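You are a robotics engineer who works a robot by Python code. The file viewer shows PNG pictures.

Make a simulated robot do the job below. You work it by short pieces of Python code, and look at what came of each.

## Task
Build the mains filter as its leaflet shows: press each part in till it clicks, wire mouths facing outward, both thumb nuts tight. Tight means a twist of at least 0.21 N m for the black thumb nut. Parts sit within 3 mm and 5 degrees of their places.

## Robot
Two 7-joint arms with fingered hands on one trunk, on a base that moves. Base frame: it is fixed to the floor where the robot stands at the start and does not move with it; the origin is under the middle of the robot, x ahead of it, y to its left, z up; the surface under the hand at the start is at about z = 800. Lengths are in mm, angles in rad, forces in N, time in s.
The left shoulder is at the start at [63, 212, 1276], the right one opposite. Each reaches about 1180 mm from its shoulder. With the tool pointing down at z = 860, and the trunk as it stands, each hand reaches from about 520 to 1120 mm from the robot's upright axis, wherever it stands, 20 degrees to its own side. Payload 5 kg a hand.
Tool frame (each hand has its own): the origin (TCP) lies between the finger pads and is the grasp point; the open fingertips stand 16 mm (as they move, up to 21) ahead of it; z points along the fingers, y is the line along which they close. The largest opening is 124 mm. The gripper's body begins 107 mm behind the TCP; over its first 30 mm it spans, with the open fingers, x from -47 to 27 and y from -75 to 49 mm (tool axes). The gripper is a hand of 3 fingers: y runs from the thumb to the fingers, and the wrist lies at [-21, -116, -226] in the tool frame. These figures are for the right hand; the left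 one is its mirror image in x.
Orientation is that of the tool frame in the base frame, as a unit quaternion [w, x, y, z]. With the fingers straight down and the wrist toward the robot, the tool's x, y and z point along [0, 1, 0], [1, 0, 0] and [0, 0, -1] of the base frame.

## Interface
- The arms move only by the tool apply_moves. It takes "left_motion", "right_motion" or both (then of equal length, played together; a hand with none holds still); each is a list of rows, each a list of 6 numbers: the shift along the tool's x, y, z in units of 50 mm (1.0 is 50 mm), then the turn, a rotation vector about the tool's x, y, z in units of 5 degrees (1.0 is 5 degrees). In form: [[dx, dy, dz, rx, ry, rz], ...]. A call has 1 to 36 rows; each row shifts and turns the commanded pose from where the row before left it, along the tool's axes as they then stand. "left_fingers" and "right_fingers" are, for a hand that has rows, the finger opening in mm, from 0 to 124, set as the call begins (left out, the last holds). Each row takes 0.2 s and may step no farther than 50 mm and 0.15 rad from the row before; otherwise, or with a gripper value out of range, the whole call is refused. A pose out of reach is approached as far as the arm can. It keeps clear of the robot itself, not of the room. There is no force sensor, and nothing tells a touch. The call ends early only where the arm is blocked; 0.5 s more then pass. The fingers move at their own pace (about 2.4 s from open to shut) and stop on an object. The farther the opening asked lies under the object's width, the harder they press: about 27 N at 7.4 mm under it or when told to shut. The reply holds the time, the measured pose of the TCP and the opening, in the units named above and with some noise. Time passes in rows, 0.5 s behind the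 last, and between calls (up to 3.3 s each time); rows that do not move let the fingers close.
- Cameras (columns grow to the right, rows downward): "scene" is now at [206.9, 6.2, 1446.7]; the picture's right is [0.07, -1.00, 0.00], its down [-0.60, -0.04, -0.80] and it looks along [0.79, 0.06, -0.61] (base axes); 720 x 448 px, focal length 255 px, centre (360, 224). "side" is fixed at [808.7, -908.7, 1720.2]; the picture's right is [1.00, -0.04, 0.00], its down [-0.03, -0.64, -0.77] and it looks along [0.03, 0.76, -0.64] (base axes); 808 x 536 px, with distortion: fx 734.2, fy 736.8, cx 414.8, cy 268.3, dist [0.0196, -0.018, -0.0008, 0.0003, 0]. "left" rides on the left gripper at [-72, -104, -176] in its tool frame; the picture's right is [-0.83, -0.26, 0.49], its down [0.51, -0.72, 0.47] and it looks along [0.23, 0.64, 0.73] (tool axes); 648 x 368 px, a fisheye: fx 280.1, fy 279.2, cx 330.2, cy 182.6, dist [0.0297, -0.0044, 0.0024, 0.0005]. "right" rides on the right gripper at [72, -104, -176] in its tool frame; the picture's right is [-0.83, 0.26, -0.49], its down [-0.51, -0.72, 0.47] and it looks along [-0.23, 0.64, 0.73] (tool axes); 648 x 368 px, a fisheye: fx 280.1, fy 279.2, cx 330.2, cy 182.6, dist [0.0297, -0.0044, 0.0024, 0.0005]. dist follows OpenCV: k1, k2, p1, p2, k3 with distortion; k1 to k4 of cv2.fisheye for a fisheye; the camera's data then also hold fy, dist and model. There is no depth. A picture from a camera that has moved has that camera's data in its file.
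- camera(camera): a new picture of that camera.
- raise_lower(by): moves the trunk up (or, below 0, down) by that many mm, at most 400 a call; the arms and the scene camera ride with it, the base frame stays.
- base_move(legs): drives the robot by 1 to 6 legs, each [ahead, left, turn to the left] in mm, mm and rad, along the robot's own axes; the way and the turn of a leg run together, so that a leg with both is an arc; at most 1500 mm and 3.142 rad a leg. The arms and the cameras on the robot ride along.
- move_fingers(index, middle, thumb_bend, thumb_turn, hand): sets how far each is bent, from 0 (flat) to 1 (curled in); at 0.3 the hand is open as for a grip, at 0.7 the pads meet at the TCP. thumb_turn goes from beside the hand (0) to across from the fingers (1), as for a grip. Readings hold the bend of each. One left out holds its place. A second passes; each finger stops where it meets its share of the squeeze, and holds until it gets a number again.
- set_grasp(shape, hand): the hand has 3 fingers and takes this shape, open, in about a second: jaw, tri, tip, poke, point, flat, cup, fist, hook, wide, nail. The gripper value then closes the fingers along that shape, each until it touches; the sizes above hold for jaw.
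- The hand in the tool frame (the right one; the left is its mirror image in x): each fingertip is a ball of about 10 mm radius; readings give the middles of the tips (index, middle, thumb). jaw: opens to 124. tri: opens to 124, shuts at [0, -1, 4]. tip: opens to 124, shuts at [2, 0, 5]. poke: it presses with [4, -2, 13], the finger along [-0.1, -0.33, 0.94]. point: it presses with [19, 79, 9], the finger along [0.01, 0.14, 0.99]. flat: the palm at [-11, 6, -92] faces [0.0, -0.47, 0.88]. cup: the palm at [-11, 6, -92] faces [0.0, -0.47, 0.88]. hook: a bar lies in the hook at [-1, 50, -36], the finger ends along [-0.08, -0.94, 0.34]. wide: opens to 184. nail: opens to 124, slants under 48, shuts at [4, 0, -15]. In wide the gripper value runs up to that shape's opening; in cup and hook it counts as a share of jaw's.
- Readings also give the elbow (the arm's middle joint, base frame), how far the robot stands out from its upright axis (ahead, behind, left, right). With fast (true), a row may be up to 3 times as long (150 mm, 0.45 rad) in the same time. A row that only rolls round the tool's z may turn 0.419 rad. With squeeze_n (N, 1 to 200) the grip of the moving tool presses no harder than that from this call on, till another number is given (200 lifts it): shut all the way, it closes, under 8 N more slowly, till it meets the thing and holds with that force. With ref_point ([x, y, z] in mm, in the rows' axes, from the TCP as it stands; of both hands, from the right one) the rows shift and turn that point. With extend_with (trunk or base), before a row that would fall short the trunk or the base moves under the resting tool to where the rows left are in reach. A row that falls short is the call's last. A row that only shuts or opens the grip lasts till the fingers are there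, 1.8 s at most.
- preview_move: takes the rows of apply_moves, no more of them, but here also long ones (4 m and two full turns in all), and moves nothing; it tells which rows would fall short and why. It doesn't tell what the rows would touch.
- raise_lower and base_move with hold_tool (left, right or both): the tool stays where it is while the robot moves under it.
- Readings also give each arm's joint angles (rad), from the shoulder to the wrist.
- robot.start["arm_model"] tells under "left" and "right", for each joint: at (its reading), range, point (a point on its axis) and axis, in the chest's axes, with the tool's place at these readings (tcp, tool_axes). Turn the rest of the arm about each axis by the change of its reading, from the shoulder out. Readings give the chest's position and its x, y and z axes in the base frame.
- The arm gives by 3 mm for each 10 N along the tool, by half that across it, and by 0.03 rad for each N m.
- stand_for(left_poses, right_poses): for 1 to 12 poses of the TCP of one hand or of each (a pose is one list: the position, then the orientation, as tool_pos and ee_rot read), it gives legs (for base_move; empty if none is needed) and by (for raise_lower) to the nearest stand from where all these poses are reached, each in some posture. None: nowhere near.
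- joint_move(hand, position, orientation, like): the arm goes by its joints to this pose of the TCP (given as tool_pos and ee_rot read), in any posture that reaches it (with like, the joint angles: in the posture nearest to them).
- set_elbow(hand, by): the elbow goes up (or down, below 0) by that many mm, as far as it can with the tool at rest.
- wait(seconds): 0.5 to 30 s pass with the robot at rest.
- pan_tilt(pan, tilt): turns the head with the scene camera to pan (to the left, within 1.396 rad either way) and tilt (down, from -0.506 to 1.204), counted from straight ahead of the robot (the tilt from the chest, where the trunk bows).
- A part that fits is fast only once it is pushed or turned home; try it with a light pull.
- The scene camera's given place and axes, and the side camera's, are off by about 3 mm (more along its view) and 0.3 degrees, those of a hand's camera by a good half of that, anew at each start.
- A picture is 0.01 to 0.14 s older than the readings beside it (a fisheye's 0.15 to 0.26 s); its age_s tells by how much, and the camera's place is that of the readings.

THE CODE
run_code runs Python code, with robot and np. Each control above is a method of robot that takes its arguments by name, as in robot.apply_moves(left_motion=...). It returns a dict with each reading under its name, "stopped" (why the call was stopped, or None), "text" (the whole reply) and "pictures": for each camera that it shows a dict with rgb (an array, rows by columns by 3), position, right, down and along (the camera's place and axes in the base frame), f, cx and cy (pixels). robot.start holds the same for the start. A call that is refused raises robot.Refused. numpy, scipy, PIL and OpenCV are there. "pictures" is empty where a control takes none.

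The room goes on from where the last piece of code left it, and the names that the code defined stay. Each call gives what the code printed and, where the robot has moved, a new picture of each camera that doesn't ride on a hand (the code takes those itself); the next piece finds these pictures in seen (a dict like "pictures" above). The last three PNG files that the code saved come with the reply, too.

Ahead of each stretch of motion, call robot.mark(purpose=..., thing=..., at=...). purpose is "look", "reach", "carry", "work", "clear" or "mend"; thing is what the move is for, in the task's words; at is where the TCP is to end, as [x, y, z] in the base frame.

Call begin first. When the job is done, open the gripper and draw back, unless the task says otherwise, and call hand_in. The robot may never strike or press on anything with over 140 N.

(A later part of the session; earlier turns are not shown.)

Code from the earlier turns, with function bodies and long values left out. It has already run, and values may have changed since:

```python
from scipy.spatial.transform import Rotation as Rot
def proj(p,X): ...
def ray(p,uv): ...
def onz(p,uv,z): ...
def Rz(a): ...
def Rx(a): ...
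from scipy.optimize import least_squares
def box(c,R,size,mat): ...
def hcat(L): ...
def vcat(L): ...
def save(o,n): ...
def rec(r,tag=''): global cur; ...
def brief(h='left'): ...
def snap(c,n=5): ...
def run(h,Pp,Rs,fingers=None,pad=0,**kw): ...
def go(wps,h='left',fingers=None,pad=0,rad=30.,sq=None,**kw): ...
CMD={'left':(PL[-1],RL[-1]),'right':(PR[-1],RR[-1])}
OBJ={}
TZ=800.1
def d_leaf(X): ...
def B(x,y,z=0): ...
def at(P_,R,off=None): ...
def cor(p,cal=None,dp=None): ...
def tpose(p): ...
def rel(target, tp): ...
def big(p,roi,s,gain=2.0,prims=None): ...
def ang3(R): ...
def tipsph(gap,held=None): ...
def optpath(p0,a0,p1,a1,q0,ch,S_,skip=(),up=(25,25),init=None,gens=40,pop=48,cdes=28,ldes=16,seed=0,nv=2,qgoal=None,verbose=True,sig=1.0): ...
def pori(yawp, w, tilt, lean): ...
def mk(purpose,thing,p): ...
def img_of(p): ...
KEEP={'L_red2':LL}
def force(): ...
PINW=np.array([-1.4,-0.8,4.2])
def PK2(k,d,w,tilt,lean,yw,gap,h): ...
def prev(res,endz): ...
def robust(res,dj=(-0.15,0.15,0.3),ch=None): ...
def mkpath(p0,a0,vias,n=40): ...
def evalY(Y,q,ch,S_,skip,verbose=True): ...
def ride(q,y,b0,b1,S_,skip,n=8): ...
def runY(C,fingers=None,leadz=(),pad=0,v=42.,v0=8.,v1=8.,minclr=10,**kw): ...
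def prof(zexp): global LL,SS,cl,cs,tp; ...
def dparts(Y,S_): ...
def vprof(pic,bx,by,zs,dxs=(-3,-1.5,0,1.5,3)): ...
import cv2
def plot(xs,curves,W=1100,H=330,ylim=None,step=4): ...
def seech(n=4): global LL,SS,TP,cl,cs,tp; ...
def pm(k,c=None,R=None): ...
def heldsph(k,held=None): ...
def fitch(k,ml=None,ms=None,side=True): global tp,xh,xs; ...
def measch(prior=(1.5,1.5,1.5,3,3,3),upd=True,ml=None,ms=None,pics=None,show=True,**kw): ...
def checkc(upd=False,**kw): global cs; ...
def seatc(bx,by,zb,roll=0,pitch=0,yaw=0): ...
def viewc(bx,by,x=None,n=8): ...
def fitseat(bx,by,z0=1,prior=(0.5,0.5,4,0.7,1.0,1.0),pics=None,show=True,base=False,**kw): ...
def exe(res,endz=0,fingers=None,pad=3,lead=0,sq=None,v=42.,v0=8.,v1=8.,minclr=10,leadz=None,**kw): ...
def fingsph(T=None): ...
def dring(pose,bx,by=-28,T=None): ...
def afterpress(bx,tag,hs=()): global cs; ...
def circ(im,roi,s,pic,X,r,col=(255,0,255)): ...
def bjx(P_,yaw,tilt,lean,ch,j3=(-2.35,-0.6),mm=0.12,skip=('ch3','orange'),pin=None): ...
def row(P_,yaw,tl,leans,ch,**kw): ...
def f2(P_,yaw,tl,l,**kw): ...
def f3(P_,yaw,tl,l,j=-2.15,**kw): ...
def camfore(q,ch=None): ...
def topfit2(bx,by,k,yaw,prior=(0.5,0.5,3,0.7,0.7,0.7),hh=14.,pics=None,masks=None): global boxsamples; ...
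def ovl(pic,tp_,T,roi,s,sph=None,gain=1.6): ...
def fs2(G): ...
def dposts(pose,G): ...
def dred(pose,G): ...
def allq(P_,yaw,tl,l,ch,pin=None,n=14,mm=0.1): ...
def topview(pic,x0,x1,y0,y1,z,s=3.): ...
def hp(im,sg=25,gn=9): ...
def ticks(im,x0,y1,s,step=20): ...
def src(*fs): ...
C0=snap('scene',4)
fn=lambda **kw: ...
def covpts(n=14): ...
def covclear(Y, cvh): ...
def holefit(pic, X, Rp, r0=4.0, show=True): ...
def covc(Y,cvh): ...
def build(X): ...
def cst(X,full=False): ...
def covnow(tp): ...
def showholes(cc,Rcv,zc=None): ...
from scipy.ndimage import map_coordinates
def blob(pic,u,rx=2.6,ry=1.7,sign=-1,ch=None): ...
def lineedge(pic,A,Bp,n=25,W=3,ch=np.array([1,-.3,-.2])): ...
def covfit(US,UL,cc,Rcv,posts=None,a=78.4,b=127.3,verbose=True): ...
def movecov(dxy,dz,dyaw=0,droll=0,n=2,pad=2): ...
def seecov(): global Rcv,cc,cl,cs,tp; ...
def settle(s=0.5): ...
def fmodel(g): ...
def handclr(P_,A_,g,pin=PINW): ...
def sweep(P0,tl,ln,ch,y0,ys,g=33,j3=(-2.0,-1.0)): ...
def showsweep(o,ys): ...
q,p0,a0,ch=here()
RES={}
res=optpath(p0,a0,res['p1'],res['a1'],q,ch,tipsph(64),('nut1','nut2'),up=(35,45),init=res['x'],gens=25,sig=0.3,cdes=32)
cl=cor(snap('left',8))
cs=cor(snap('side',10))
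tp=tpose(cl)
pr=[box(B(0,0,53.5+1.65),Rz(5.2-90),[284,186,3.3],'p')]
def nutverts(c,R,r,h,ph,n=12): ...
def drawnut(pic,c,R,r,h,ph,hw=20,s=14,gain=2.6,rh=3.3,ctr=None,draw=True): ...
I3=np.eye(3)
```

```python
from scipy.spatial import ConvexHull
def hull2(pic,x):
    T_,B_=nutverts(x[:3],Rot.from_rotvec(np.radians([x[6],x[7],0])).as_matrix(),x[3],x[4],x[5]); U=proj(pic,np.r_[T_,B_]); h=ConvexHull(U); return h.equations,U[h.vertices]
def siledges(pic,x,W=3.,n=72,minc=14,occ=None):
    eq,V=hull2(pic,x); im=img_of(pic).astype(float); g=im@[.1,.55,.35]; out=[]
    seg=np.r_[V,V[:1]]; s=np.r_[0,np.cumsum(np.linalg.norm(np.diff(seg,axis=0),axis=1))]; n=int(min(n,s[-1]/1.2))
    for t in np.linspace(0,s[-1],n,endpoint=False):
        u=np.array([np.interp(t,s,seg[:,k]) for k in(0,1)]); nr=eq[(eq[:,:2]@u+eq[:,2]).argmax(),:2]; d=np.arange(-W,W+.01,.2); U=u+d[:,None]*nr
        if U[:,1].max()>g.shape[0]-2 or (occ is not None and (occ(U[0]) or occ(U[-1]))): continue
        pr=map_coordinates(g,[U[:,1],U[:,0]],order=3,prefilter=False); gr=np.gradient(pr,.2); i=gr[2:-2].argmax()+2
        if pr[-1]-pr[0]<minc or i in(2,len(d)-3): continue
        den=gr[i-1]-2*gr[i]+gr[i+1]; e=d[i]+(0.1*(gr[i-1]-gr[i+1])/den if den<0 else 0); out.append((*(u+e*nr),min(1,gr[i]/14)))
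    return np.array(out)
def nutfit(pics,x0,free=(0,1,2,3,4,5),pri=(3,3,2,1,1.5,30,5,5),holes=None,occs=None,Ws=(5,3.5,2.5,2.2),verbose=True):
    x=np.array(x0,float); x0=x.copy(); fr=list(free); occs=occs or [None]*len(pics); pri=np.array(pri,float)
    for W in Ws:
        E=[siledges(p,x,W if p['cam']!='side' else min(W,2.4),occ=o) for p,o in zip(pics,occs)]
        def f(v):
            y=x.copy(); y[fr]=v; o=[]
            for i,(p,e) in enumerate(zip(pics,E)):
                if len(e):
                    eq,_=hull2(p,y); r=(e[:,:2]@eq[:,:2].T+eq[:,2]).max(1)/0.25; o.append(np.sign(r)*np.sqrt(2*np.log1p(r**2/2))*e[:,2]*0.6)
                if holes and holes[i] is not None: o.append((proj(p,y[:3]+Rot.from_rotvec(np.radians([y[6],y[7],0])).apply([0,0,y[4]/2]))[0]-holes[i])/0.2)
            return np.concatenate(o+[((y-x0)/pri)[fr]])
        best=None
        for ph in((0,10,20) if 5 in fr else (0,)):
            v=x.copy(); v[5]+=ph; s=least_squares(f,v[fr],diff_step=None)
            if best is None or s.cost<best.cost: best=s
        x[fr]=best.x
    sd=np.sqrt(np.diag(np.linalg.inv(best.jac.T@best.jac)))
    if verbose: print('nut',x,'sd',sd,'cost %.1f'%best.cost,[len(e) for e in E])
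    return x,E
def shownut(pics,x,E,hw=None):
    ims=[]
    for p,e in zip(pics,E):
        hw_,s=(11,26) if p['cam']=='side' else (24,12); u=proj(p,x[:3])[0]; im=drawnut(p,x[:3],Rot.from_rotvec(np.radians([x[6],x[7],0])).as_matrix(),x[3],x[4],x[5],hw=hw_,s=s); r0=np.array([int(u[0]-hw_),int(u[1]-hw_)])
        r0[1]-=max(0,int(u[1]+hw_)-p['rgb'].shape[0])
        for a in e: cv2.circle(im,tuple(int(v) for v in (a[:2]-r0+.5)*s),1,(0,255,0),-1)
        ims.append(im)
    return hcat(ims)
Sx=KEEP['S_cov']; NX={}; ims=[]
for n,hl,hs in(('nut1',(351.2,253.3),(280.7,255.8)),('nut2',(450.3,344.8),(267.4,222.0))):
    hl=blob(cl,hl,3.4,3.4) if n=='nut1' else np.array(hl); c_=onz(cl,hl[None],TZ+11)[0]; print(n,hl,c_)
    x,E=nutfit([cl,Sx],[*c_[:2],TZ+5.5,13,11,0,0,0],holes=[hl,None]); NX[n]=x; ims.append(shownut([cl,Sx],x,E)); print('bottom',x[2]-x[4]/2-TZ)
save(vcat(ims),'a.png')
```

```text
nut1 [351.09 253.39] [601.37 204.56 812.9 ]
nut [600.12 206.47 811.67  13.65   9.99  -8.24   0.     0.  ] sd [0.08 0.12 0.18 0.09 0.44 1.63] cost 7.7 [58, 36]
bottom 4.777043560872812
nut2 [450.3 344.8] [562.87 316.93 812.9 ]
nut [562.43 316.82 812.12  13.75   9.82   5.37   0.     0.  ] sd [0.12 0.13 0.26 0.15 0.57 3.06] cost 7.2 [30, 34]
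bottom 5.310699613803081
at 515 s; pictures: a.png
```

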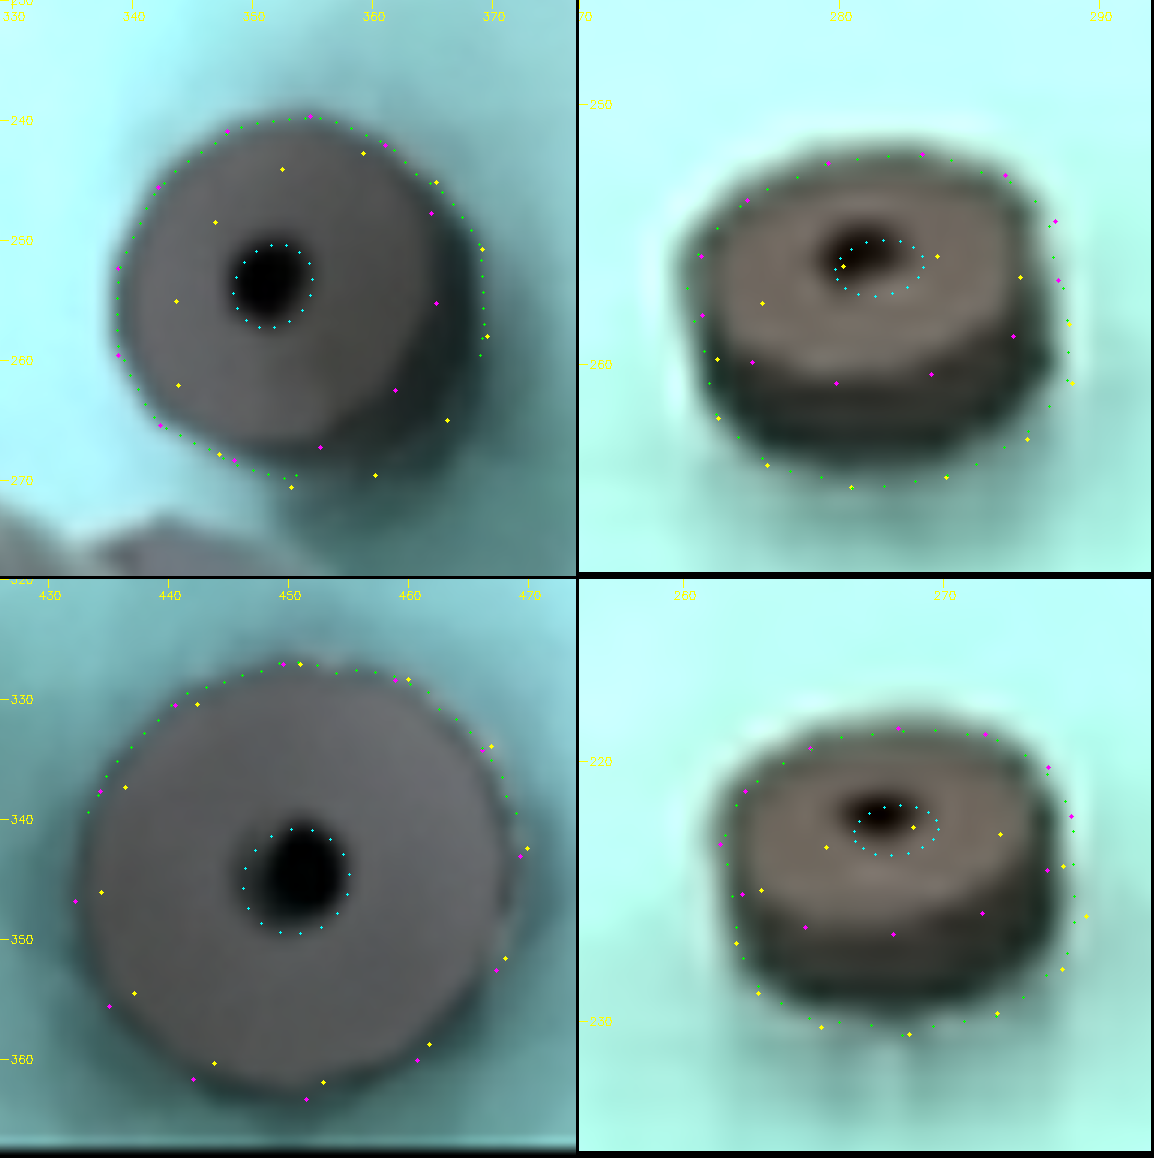

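```python
T=np.array(cur['left_fingertips']); Xt=tp[0]+T@tp[1].T; print(T,Xt)
roi=(258,222,298,268); im=np.ascontiguousarray(big(cs,roi,16,gain=2.0)); circ(im,roi,16,cs,Xt[0],10); circ(im,roi,16,cs,Xt[2],11)
ims=[im]
x=NX['nut2']
for kk in('L_ch3','L_blue3'):
    p=KEEP[kk]; ims.append(drawnut(p,x[:3],I3,x[3],x[4],x[5],hw=32,s=9))
save(hcat(ims),'a.png')
sc=cor(snap('scene',12))
ims=[drawnut(cor(C0) if 'raw' not in C0 else C0,NX[n][:3],I3,13.5,10,0,hw=14,s=20,gain=2.2,draw=d) for n in NX for d in(False,)]
ims.append(big(sc,(135,362,185,397),16,gain=1.2))
save(hcat(ims),'b.png')
print([k for k in KEEP]); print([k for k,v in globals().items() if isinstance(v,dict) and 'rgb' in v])
```

```text
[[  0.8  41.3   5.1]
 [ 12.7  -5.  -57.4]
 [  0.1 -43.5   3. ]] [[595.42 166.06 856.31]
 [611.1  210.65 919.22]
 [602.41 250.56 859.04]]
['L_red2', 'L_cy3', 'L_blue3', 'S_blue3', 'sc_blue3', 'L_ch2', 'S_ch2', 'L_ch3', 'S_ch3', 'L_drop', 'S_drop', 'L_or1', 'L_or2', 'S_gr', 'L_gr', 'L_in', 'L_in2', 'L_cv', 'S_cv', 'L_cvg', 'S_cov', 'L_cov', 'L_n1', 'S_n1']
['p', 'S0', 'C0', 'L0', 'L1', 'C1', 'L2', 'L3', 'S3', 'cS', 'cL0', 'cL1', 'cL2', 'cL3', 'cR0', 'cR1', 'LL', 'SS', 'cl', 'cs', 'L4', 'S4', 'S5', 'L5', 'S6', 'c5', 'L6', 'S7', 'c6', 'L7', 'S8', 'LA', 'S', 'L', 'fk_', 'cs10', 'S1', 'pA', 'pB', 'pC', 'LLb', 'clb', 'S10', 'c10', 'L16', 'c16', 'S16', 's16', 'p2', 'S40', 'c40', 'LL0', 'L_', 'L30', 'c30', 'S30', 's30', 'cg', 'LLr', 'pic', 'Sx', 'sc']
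at 515 s; pictures: a.png, b.png
```

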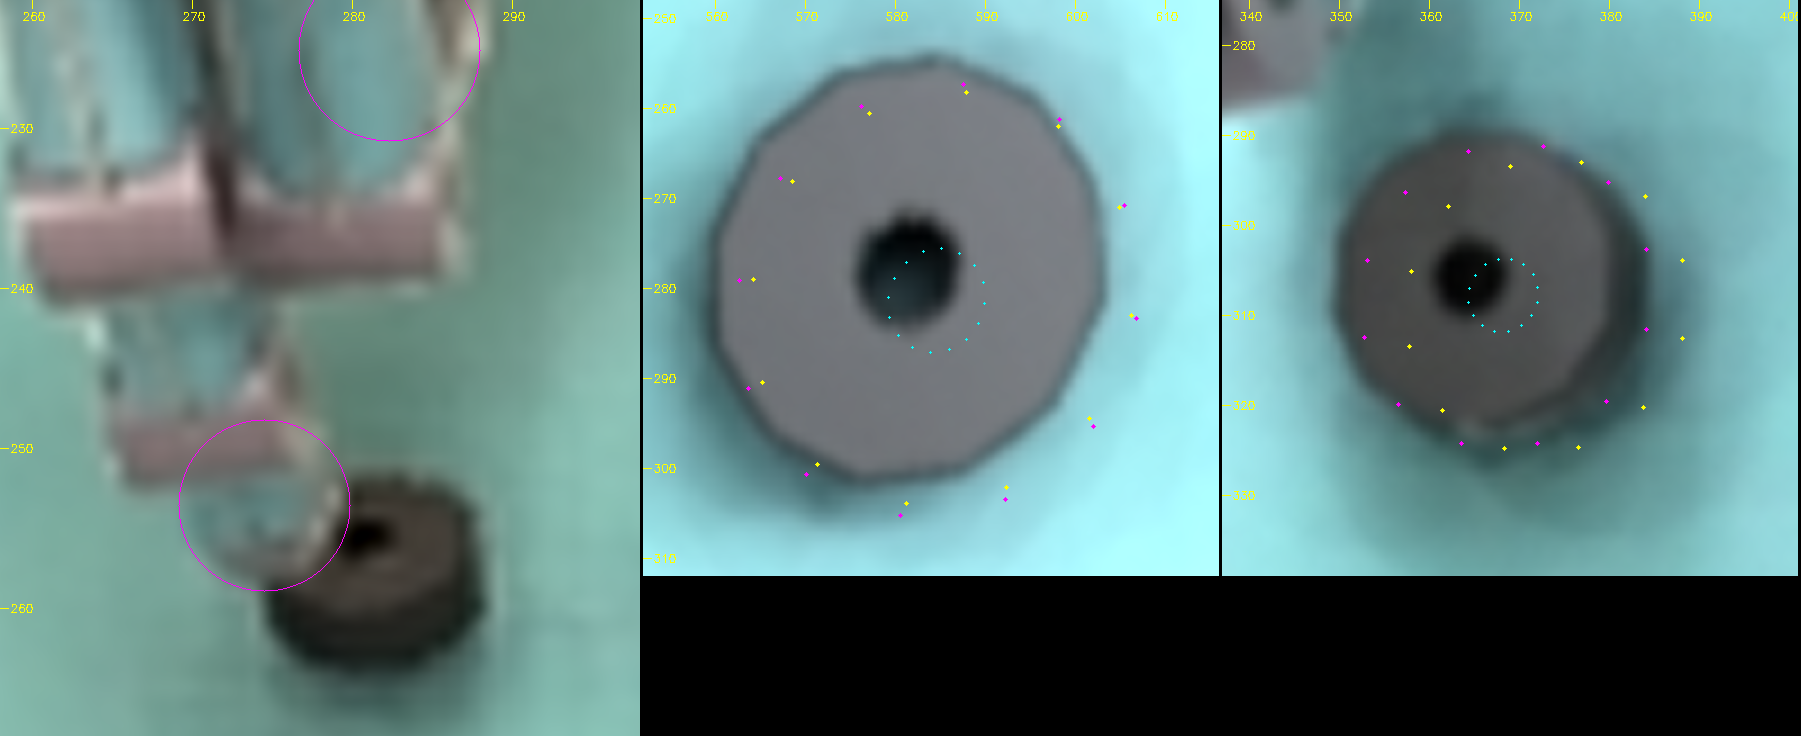

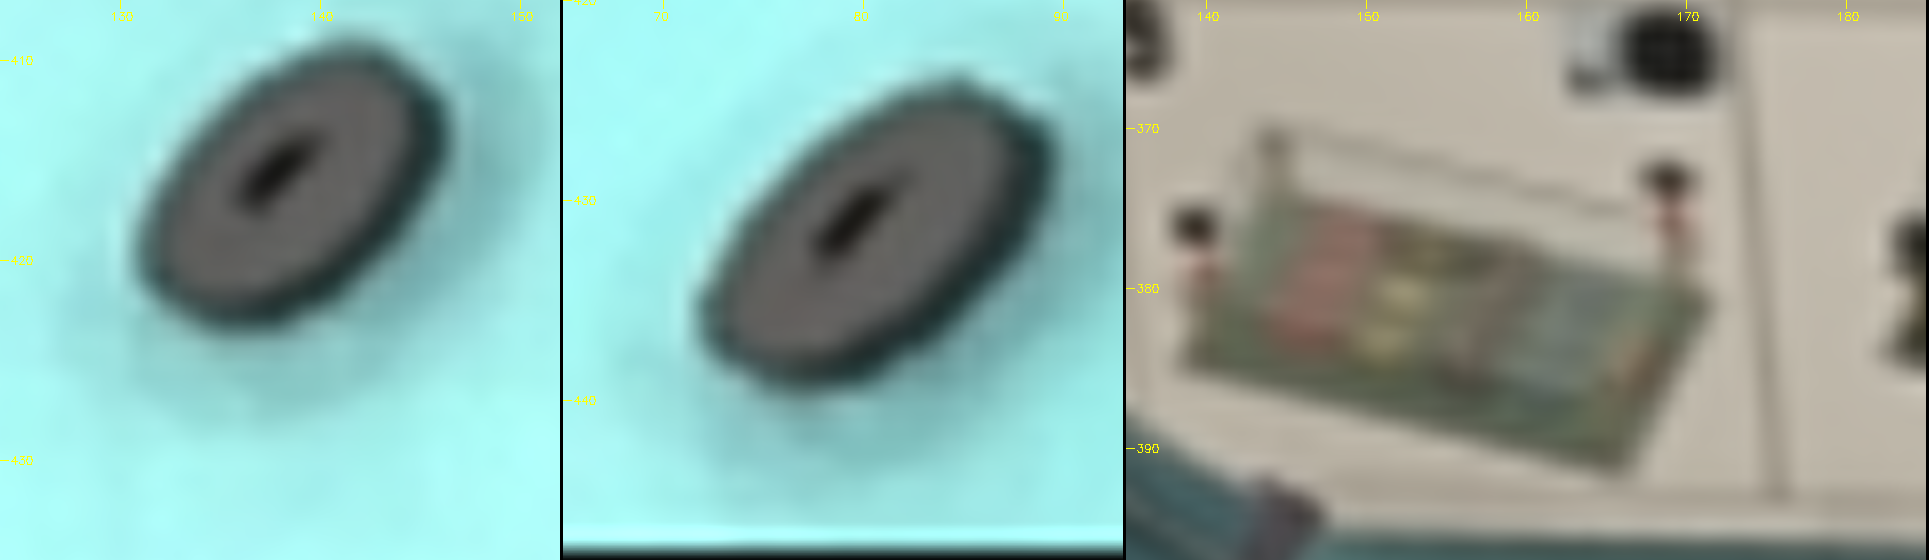

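```python
def onleaf(pic,u):
    d=ray(pic,np.array([u],float))[0]; t=np.arange(100,1500,1.); X=pic['position']+t[:,None]*d; return X[np.argmax(d_leaf(X)<=0.5)]
Xi=onleaf(sc,(167,365)); Xj=onleaf(sc,(168.5,373)); print(Xi,Xj)
cand=[]
allp={**{k:v for k,v in globals().items() if isinstance(v,dict) and 'rgb' in v and 'position' in v},**KEEP}
for k_,p in allp.items():
    try:
        v=Xi-p['position']; 
        if v@p['along']<0: continue
        u=proj(p,Xi)[0]; H_,W_=p['rgb'].shape[:2]
        if 10<u[0]<W_-10 and 10<u[1]<H_-10: cand.append((np.linalg.norm(proj(p,Xi+[0,10,0])[0]-u)*np.linalg.norm(proj(p,Xi+[5,0,8.6])[0]-u),k_,u))
    except Exception as e: pass
cand.sort(key=lambda a:-a[0]); print([(round(c[0]),c[1]) for c in cand[:14]])
ims=[]
for c in cand[:8]:
    p=allp[c[1]]; u=c[2]; hw=int(max(12,np.sqrt(c[0])*3.2)); H_,W_=p['rgb'].shape[:2]; roi=(max(0,u[0]-hw),max(0,u[1]-hw),min(W_,u[0]+hw),min(H_,u[1]+hw)); ims.append(big(p,roi,max(1,int(200/hw)),gain=1.3))
save(vcat([hcat(ims[:4]),hcat(ims[4:])]),'a.png')
```

```text
[698.36 166.48 888.61] [687.68 164.02 869.81]
[(137, 'L_gr'), (96, 'cl'), (96, 'L_n1'), (72, 'L_or2'), (67, 'p'), (67, 'L_blue3'), (53, 'L_or1'), (51, 'cL0'), (40, 'pB'), (37, 'LA'), (35, 'pC'), (35, 'L7'), (34, 'L'), (30, 'L_drop')]
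at 515 s; pictures: a.png
```

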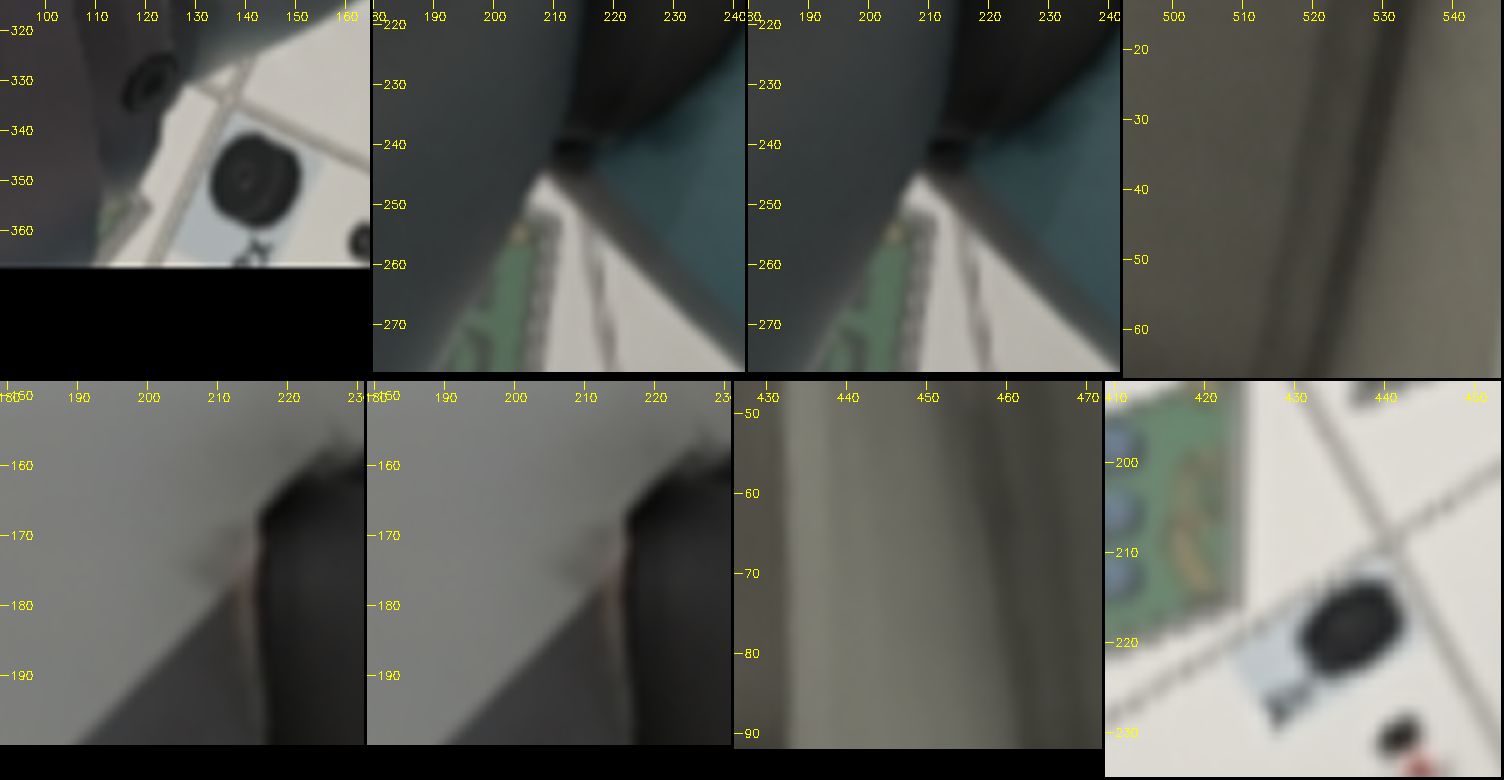

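```python
def tri(obs):
    A=np.zeros((3,3)); b=np.zeros(3)
    for p,u in obs:
        d=ray(p,np.array([u],float))[0]; d/=np.linalg.norm(d); M=np.eye(3)-np.outer(d,d); A+=M; b+=M@p['position']
    X=np.linalg.solve(A,b); return X,[np.round(onz(p,np.array([u],float),X[2])[0][:2],1) for p,u in obs]
c0=cor(C0)
o2=[(cl,(450.3,344.8)),(KEEP['L_ch3'],(581.3,278)),(KEEP['L_blue3'],(364.5,305.7)),(Sx,(267.4,222.0))]
print(tri(o2)); print(tri(o2+[(c0,(79.6,431.0))])); print(tri(o2[1:])); print(tri([(cl,(351.1,253.4)),(Sx,(280.7,255.8))]),tri([(c0,(137.8,415.6)),(Sx,(280.7,255.8))]))
for p,u in o2: print(p['position'])
# table edge as seen from hand and side cameras
ims=[]
for p in (cl,cs): ims.append(ticks(np.clip(topview(p,490,680,100,380,TZ,3.)*1.3,0,255).astype(np.uint8),490,380,3.))
save(hcat(ims),'a.png')
```

```text
(array([563.23, 316.57, 818.55]), [array([562.2, 317. ]), array([564.6, 317.9]), array([564.3, 315.3]), array([562.2, 315.3])])
(array([564.71, 316.67, 820.7 ]), [array([561.9, 317. ]), array([564.5, 317.8]), array([563.5, 315.7]), array([562.8, 312.4]), array([571.6, 320.2])])
(array([563.6 , 316.35, 818.69]), [array([564.6, 317.9]), array([564.3, 315.3]), array([562.2, 315.1])])
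(array([599.84, 206.47, 816.82]), [array([600.2, 206.6]), array([599.5, 206.3])]) (array([604.16, 200.16, 826.84]), [array([607.8, 205. ]), array([601.8, 193.9])])
[ 535.28  318.33 1038.64]
[ 563.3  310.6 1005. ]
[ 480.9  353.9 1028.6]
[ 809.17 -913.54 1725.4 ]
at 515 s; pictures: a.png
```

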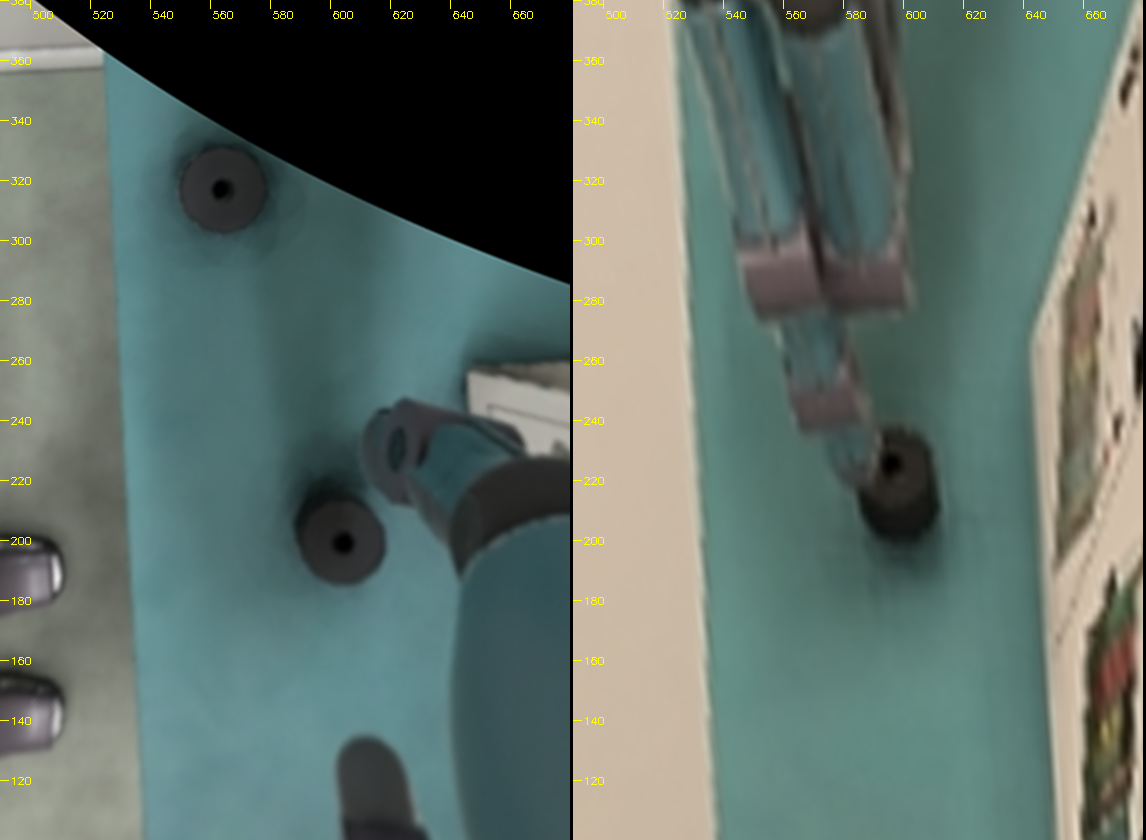

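```python
x=NX['nut1']; Rn=pori(-83.2,26,-1.7,0); print(ang3(Rn))
g=at(np.r_[x[:2],814.6],Rn,PINW); print(g[0]); FREE=(tp[0]-CMD['left'][0])[2]; print(FREE)
mk('reach','thumb nut',g[0])
t=rel(g,tp); p0,R0=CMD['left']
r=go([(t[0]+[0,0,24],t[1]),t],v=12,v0=6,v1=2,rad=8,fingers=38,acc=5,pad=2); brief(); YAW=-83
cl=cor(snap('left',8)); cs=cor(snap('side',10)); tp=tpose(cl); print(tp[0],ang3(tp[1]),CMD['left'][0],force()); T=np.array(cur['left_fingertips']); print(T); Xt=tp[0]+T@tp[1].T; print(Xt)
roi=(262,235,302,280); im=np.ascontiguousarray(big(cs,roi,14,gain=2.0)); circ(im,roi,14,cs,Xt[0],10)
save(hcat([drawnut(cl,x[:3],I3,x[3],x[4],x[5],hw=45,s=8,gain=2.0),im]),'a.png')
```

```text
[-81.16  -1.7    0.06]
[601.61 206.02 818.82]
-0.38570598631395114
t 516.1 stop None | left [602.6, 206.3, 818.4] gap 39.5 q [ 1.29  1.67 -1.95  1.79  2.39 -0.79 -1.97] E [305.7, 350.9, 1362.8] clr 36 pip/leaflet chest [307.2, -340.6, 1372.8]
[601.68 208.06 819.28] [-80.95  -1.83   0.43] [604.42 206.33 819.21] 1.5155310742500205
[[ -0.8  28.6   4.5]
 [ 13.5  -4.4 -57.3]
 [ -0.1 -30.7   3.6]]
[[605.38 179.56 815.7 ]
 [614.46 216.4  876.3 ]
 [596.75 238.23 814.7 ]]
at 516 s; pictures: scene, side, a.png
```

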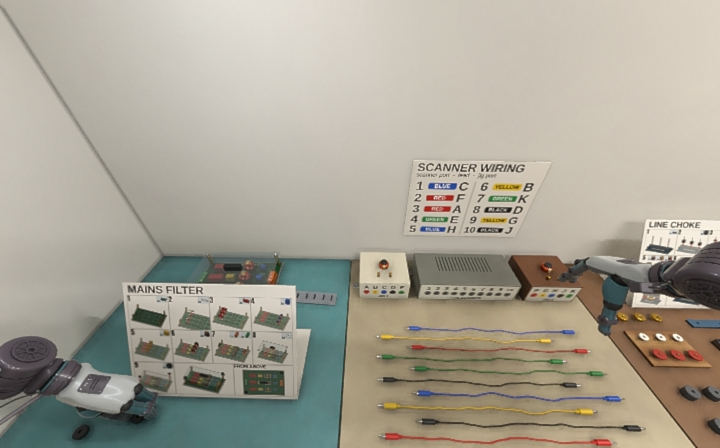

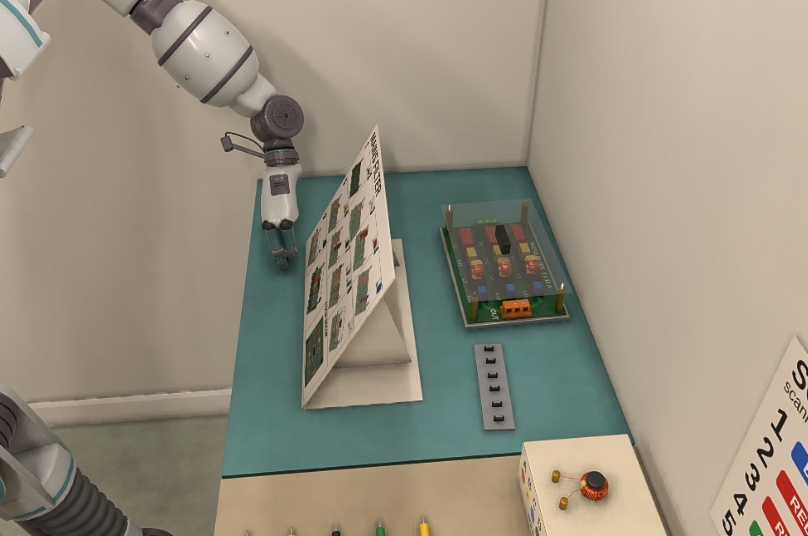

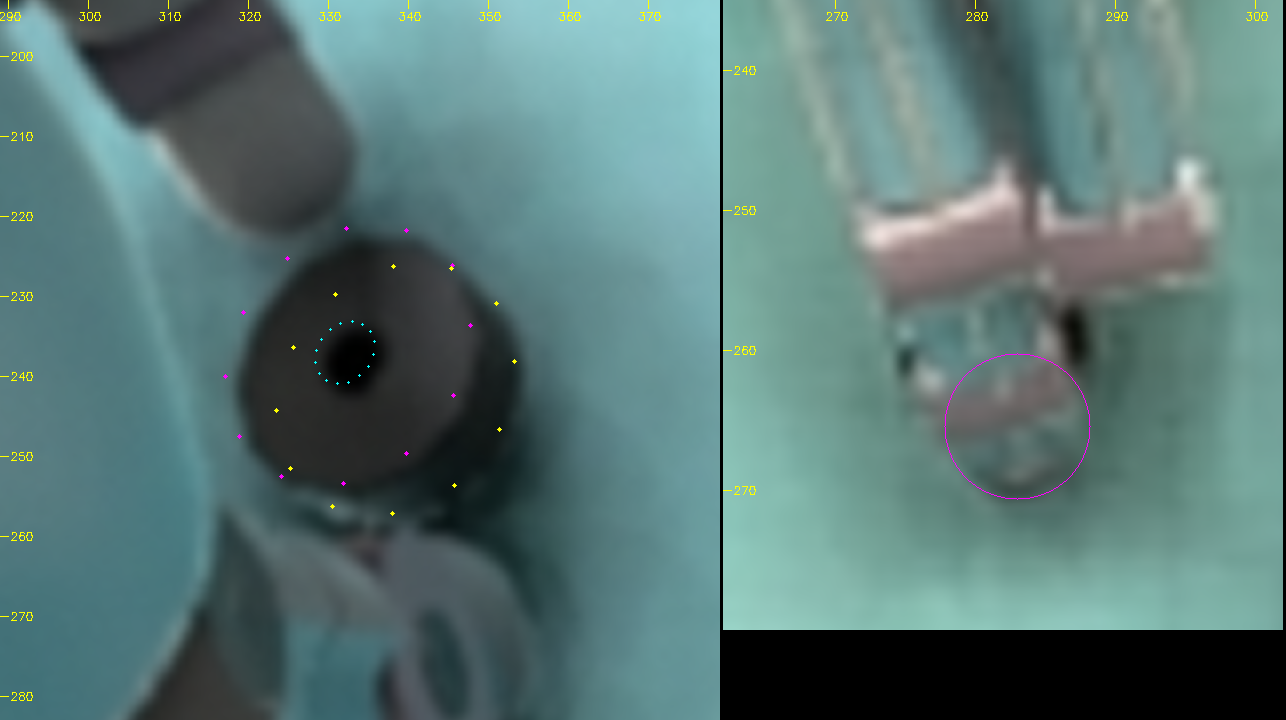

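```python
settle(); cl=cor(snap('left',10)); tp=tpose(cl); print(tp[0],force()); T=np.array(cur['left_fingertips']); Xt=tp[0]+T@tp[1].T; print(Xt)
hl=blob(cl,(332.7,238),3.6,3.6); print(hl, tri([(cl,hl),(KEEP['L_n1'],(351.09,253.39))]),tri([(cl,hl),(Sx,(280.7,255.8))]))
occ=lambda u:u[1]>255 or (u[1]<225.5 and u[0]<334) or u[0]<316.5
x1,E=nutfit([cl],NX['nut1'],free=(0,1,2,5),holes=[hl],occs=[occ]); 
x2,E2=nutfit([cl,Sx],NX['nut1'],free=(0,1,2,3,4,5),holes=[hl,None],occs=[occ,None]); 
save(hcat([shownut([cl],x1,E),shownut([cl,Sx],x2,E2)]),'a.png')
for x in(x1,x2): print('nut in tool',tp[1].T@(x[:3]-tp[0]))
```

```text
[602.01 208.08 819.38] 1.858648242387062
[[605.7  179.58 815.8 ]
 [614.77 216.41 876.41]
 [597.09 238.26 814.8 ]]
[332.2  237.74] (array([600.89, 206.09, 814.83]), [array([601. , 206.7]), array([600.8, 205.5])]) (array([599.77, 207.34, 816.23]), [array([600.3, 207.5]), array([599.4, 207. ])])
nut [600.14 207.67 811.58  13.65   9.99  14.57   0.     0.  ] sd [0.51 0.64 1.06 3.11] cost 3.2 [34]
nut [600.29 207.31 811.18  13.71   9.61  19.01   0.     0.  ] sd [0.12 0.14 0.19 0.14 0.47 2.54] cost 7.3 [34, 36]
nut in tool [-1.86 -0.14  7.81]
nut in tool [-1.76  0.24  8.22]
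at 517 s; pictures: scene, side, a.png
```

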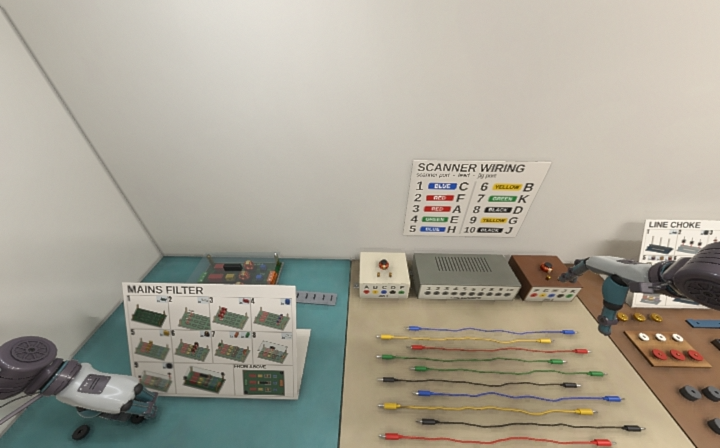

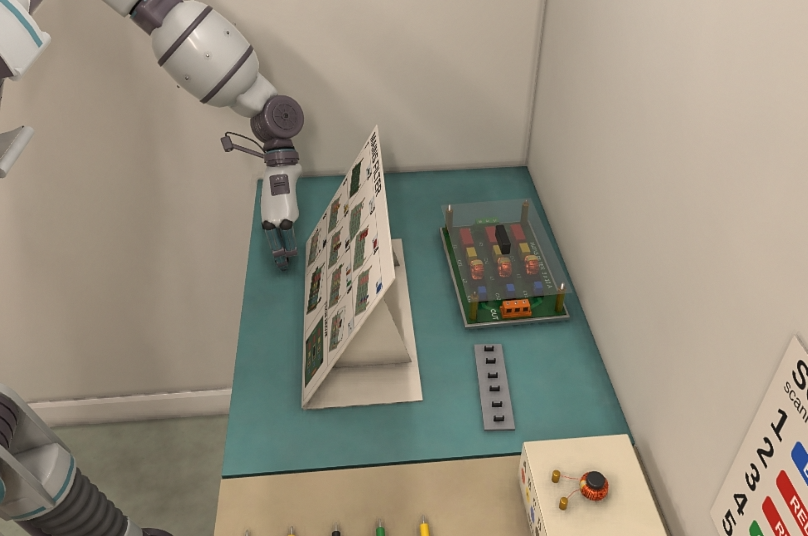

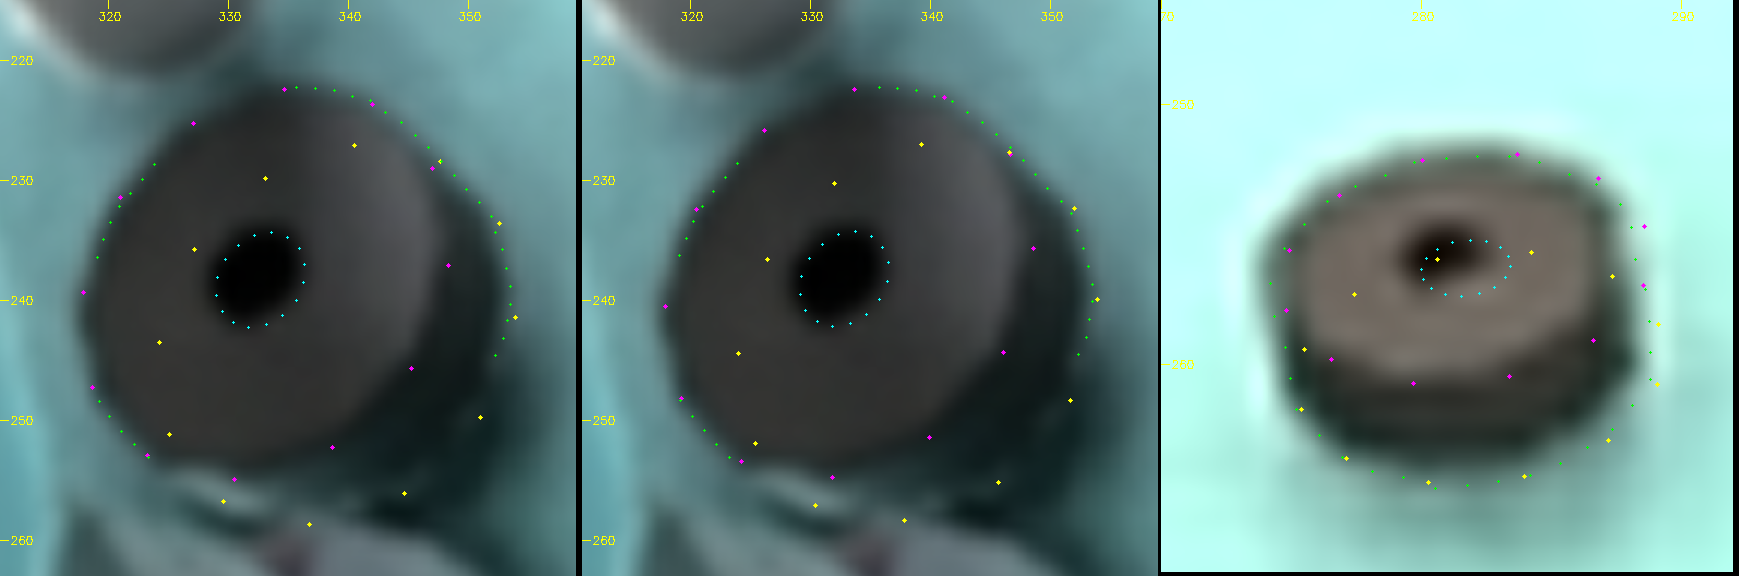

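```python
p,R=CMD['left']; z0=tp[0][2]
r=run('left',[p+[-0.3,-0.3,-1.5],p+[-0.5,-0.5,-3.0]],[R]*2,pad=3); brief()
cl=cor(snap('left',10)); tp=tpose(cl); print(tp[0],tp[0][2]-z0,force()); T=np.array(cur['left_fingertips']); print(T)
hl=blob(cl,(330.7,236),3.6,3.6); print(hl,onz(cl,hl[None],816.2))
x1,E=nutfit([cl],x2,free=(0,1,2,5),holes=[hl],occs=[lambda u:u[1]>253 or (u[1]<225.5 and u[0]<334) or u[0]<316.5],pri=(1,1,.7,1,1,30,1,1)); print('nut in tool',tp[1].T@(x1[:3]-tp[0]))
save(drawnut(cl,x1[:3],I3,x1[3],x1[4],x1[5],hw=45,s=8,gain=2.0),'a.png')
```

```text
t 518.0 stop None | left [602.9, 207.0, 817.0] gap 36.8 q [ 1.28  1.67 -1.95  1.79  2.39 -0.79 -1.97] E [306.0, 352.7, 1366.5] clr 35 pip/leaflet chest [307.1, -341.0, 1372.9]
[601.81 208.05 817.84] -1.5351591663319368 6.741451021280606
[[ -0.8  28.6   4.5]
 [ 13.5  -4.4 -57.3]
 [  0.5 -30.7   4.1]]
[330.97 236.73] [[600.28 207.05 816.2 ]]
nut [600.26 207.1  811.27  13.71   9.61  22.     0.     0.  ] sd [0.27 0.35 0.57 2.86] cost 2.0 [27]
nut in tool [-1.65  0.51  6.59]
at 518 s; pictures: scene, side, a.png
```

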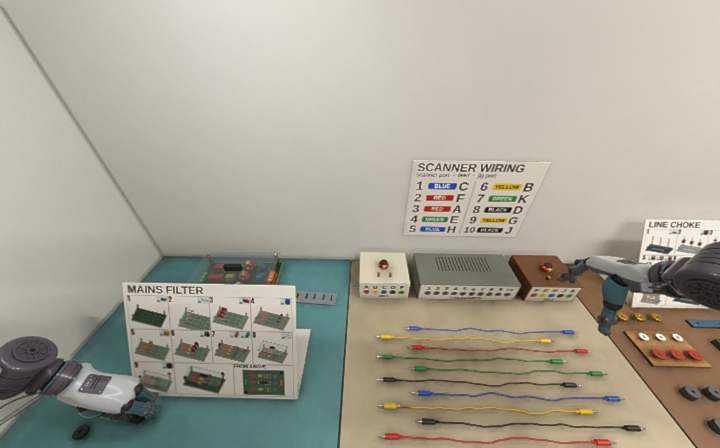

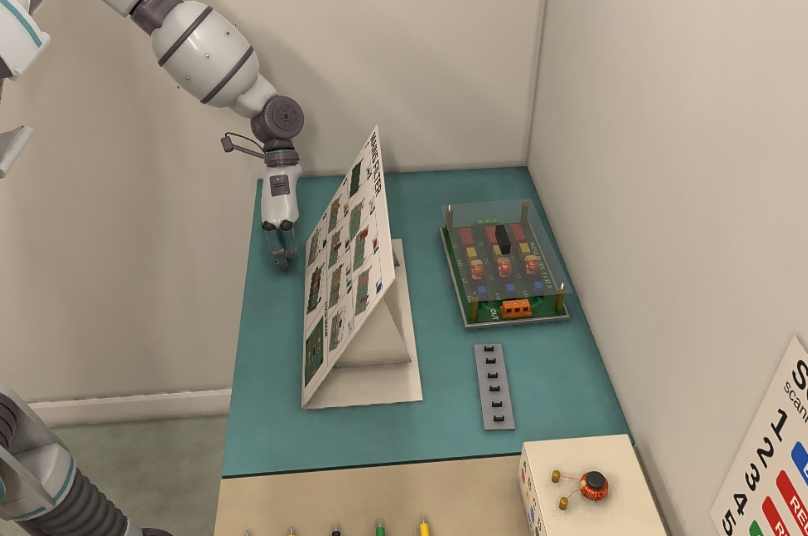

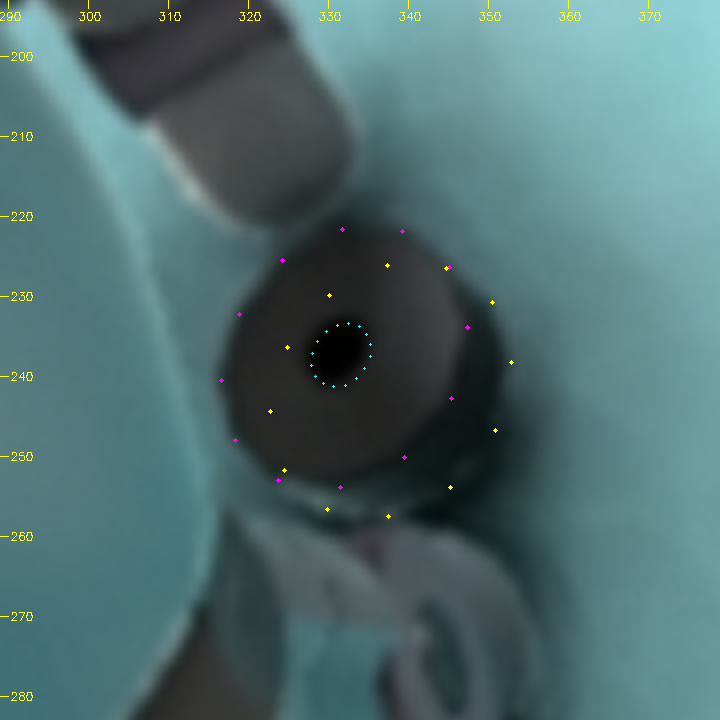

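```python
p,R=CMD['left']; R1=R@Rx(1.1); th=np.array([0,-25,4.]); p1=p+R@th-R1@th+[0,0,1.1]+R@[-0.4,0.5,0]
r=run('left',[p1],[R1],fingers=10,pad=5,squeeze_n=10); brief(); print(cur['left_fingertips'])
cl=cor(snap('left',10)); cs=cor(snap('side',8)); tp=tpose(cl); print(tp[0],ang3(tp[1]),force())
hl=blob(cl,(331,236.5),3.6,3.6); print(hl,onz(cl,hl[None],816.2))
KEEP['L_n1g']=cl
save(hcat([drawnut(cl,x1[:3],I3,x1[3],x1[4],x1[5],hw=40,s=9,gain=2.4,draw=d) for d in(False,True)]),'a.png')
```

```text
t 519.6 stop None | left [602.9, 206.1, 816.3] gap 23.3 q [ 1.28  1.67 -1.94  1.8   2.37 -0.78 -1.95] E [304.4, 347.2, 1363.1] clr 34 pip/leaflet chest [307.5, -340.6, 1372.8]
[[-2.4, 20.9, 5.2], [12.0, -3.7, -68.3], [0.2, -20.6, 3.3]]
[602.02 206.69 817.97] [-81.02  -1.07   0.32] 5.010089612525614
[330.53 236.44] [[600.89 205.26 816.2 ]]
at 520 s; pictures: scene, side, a.png
```

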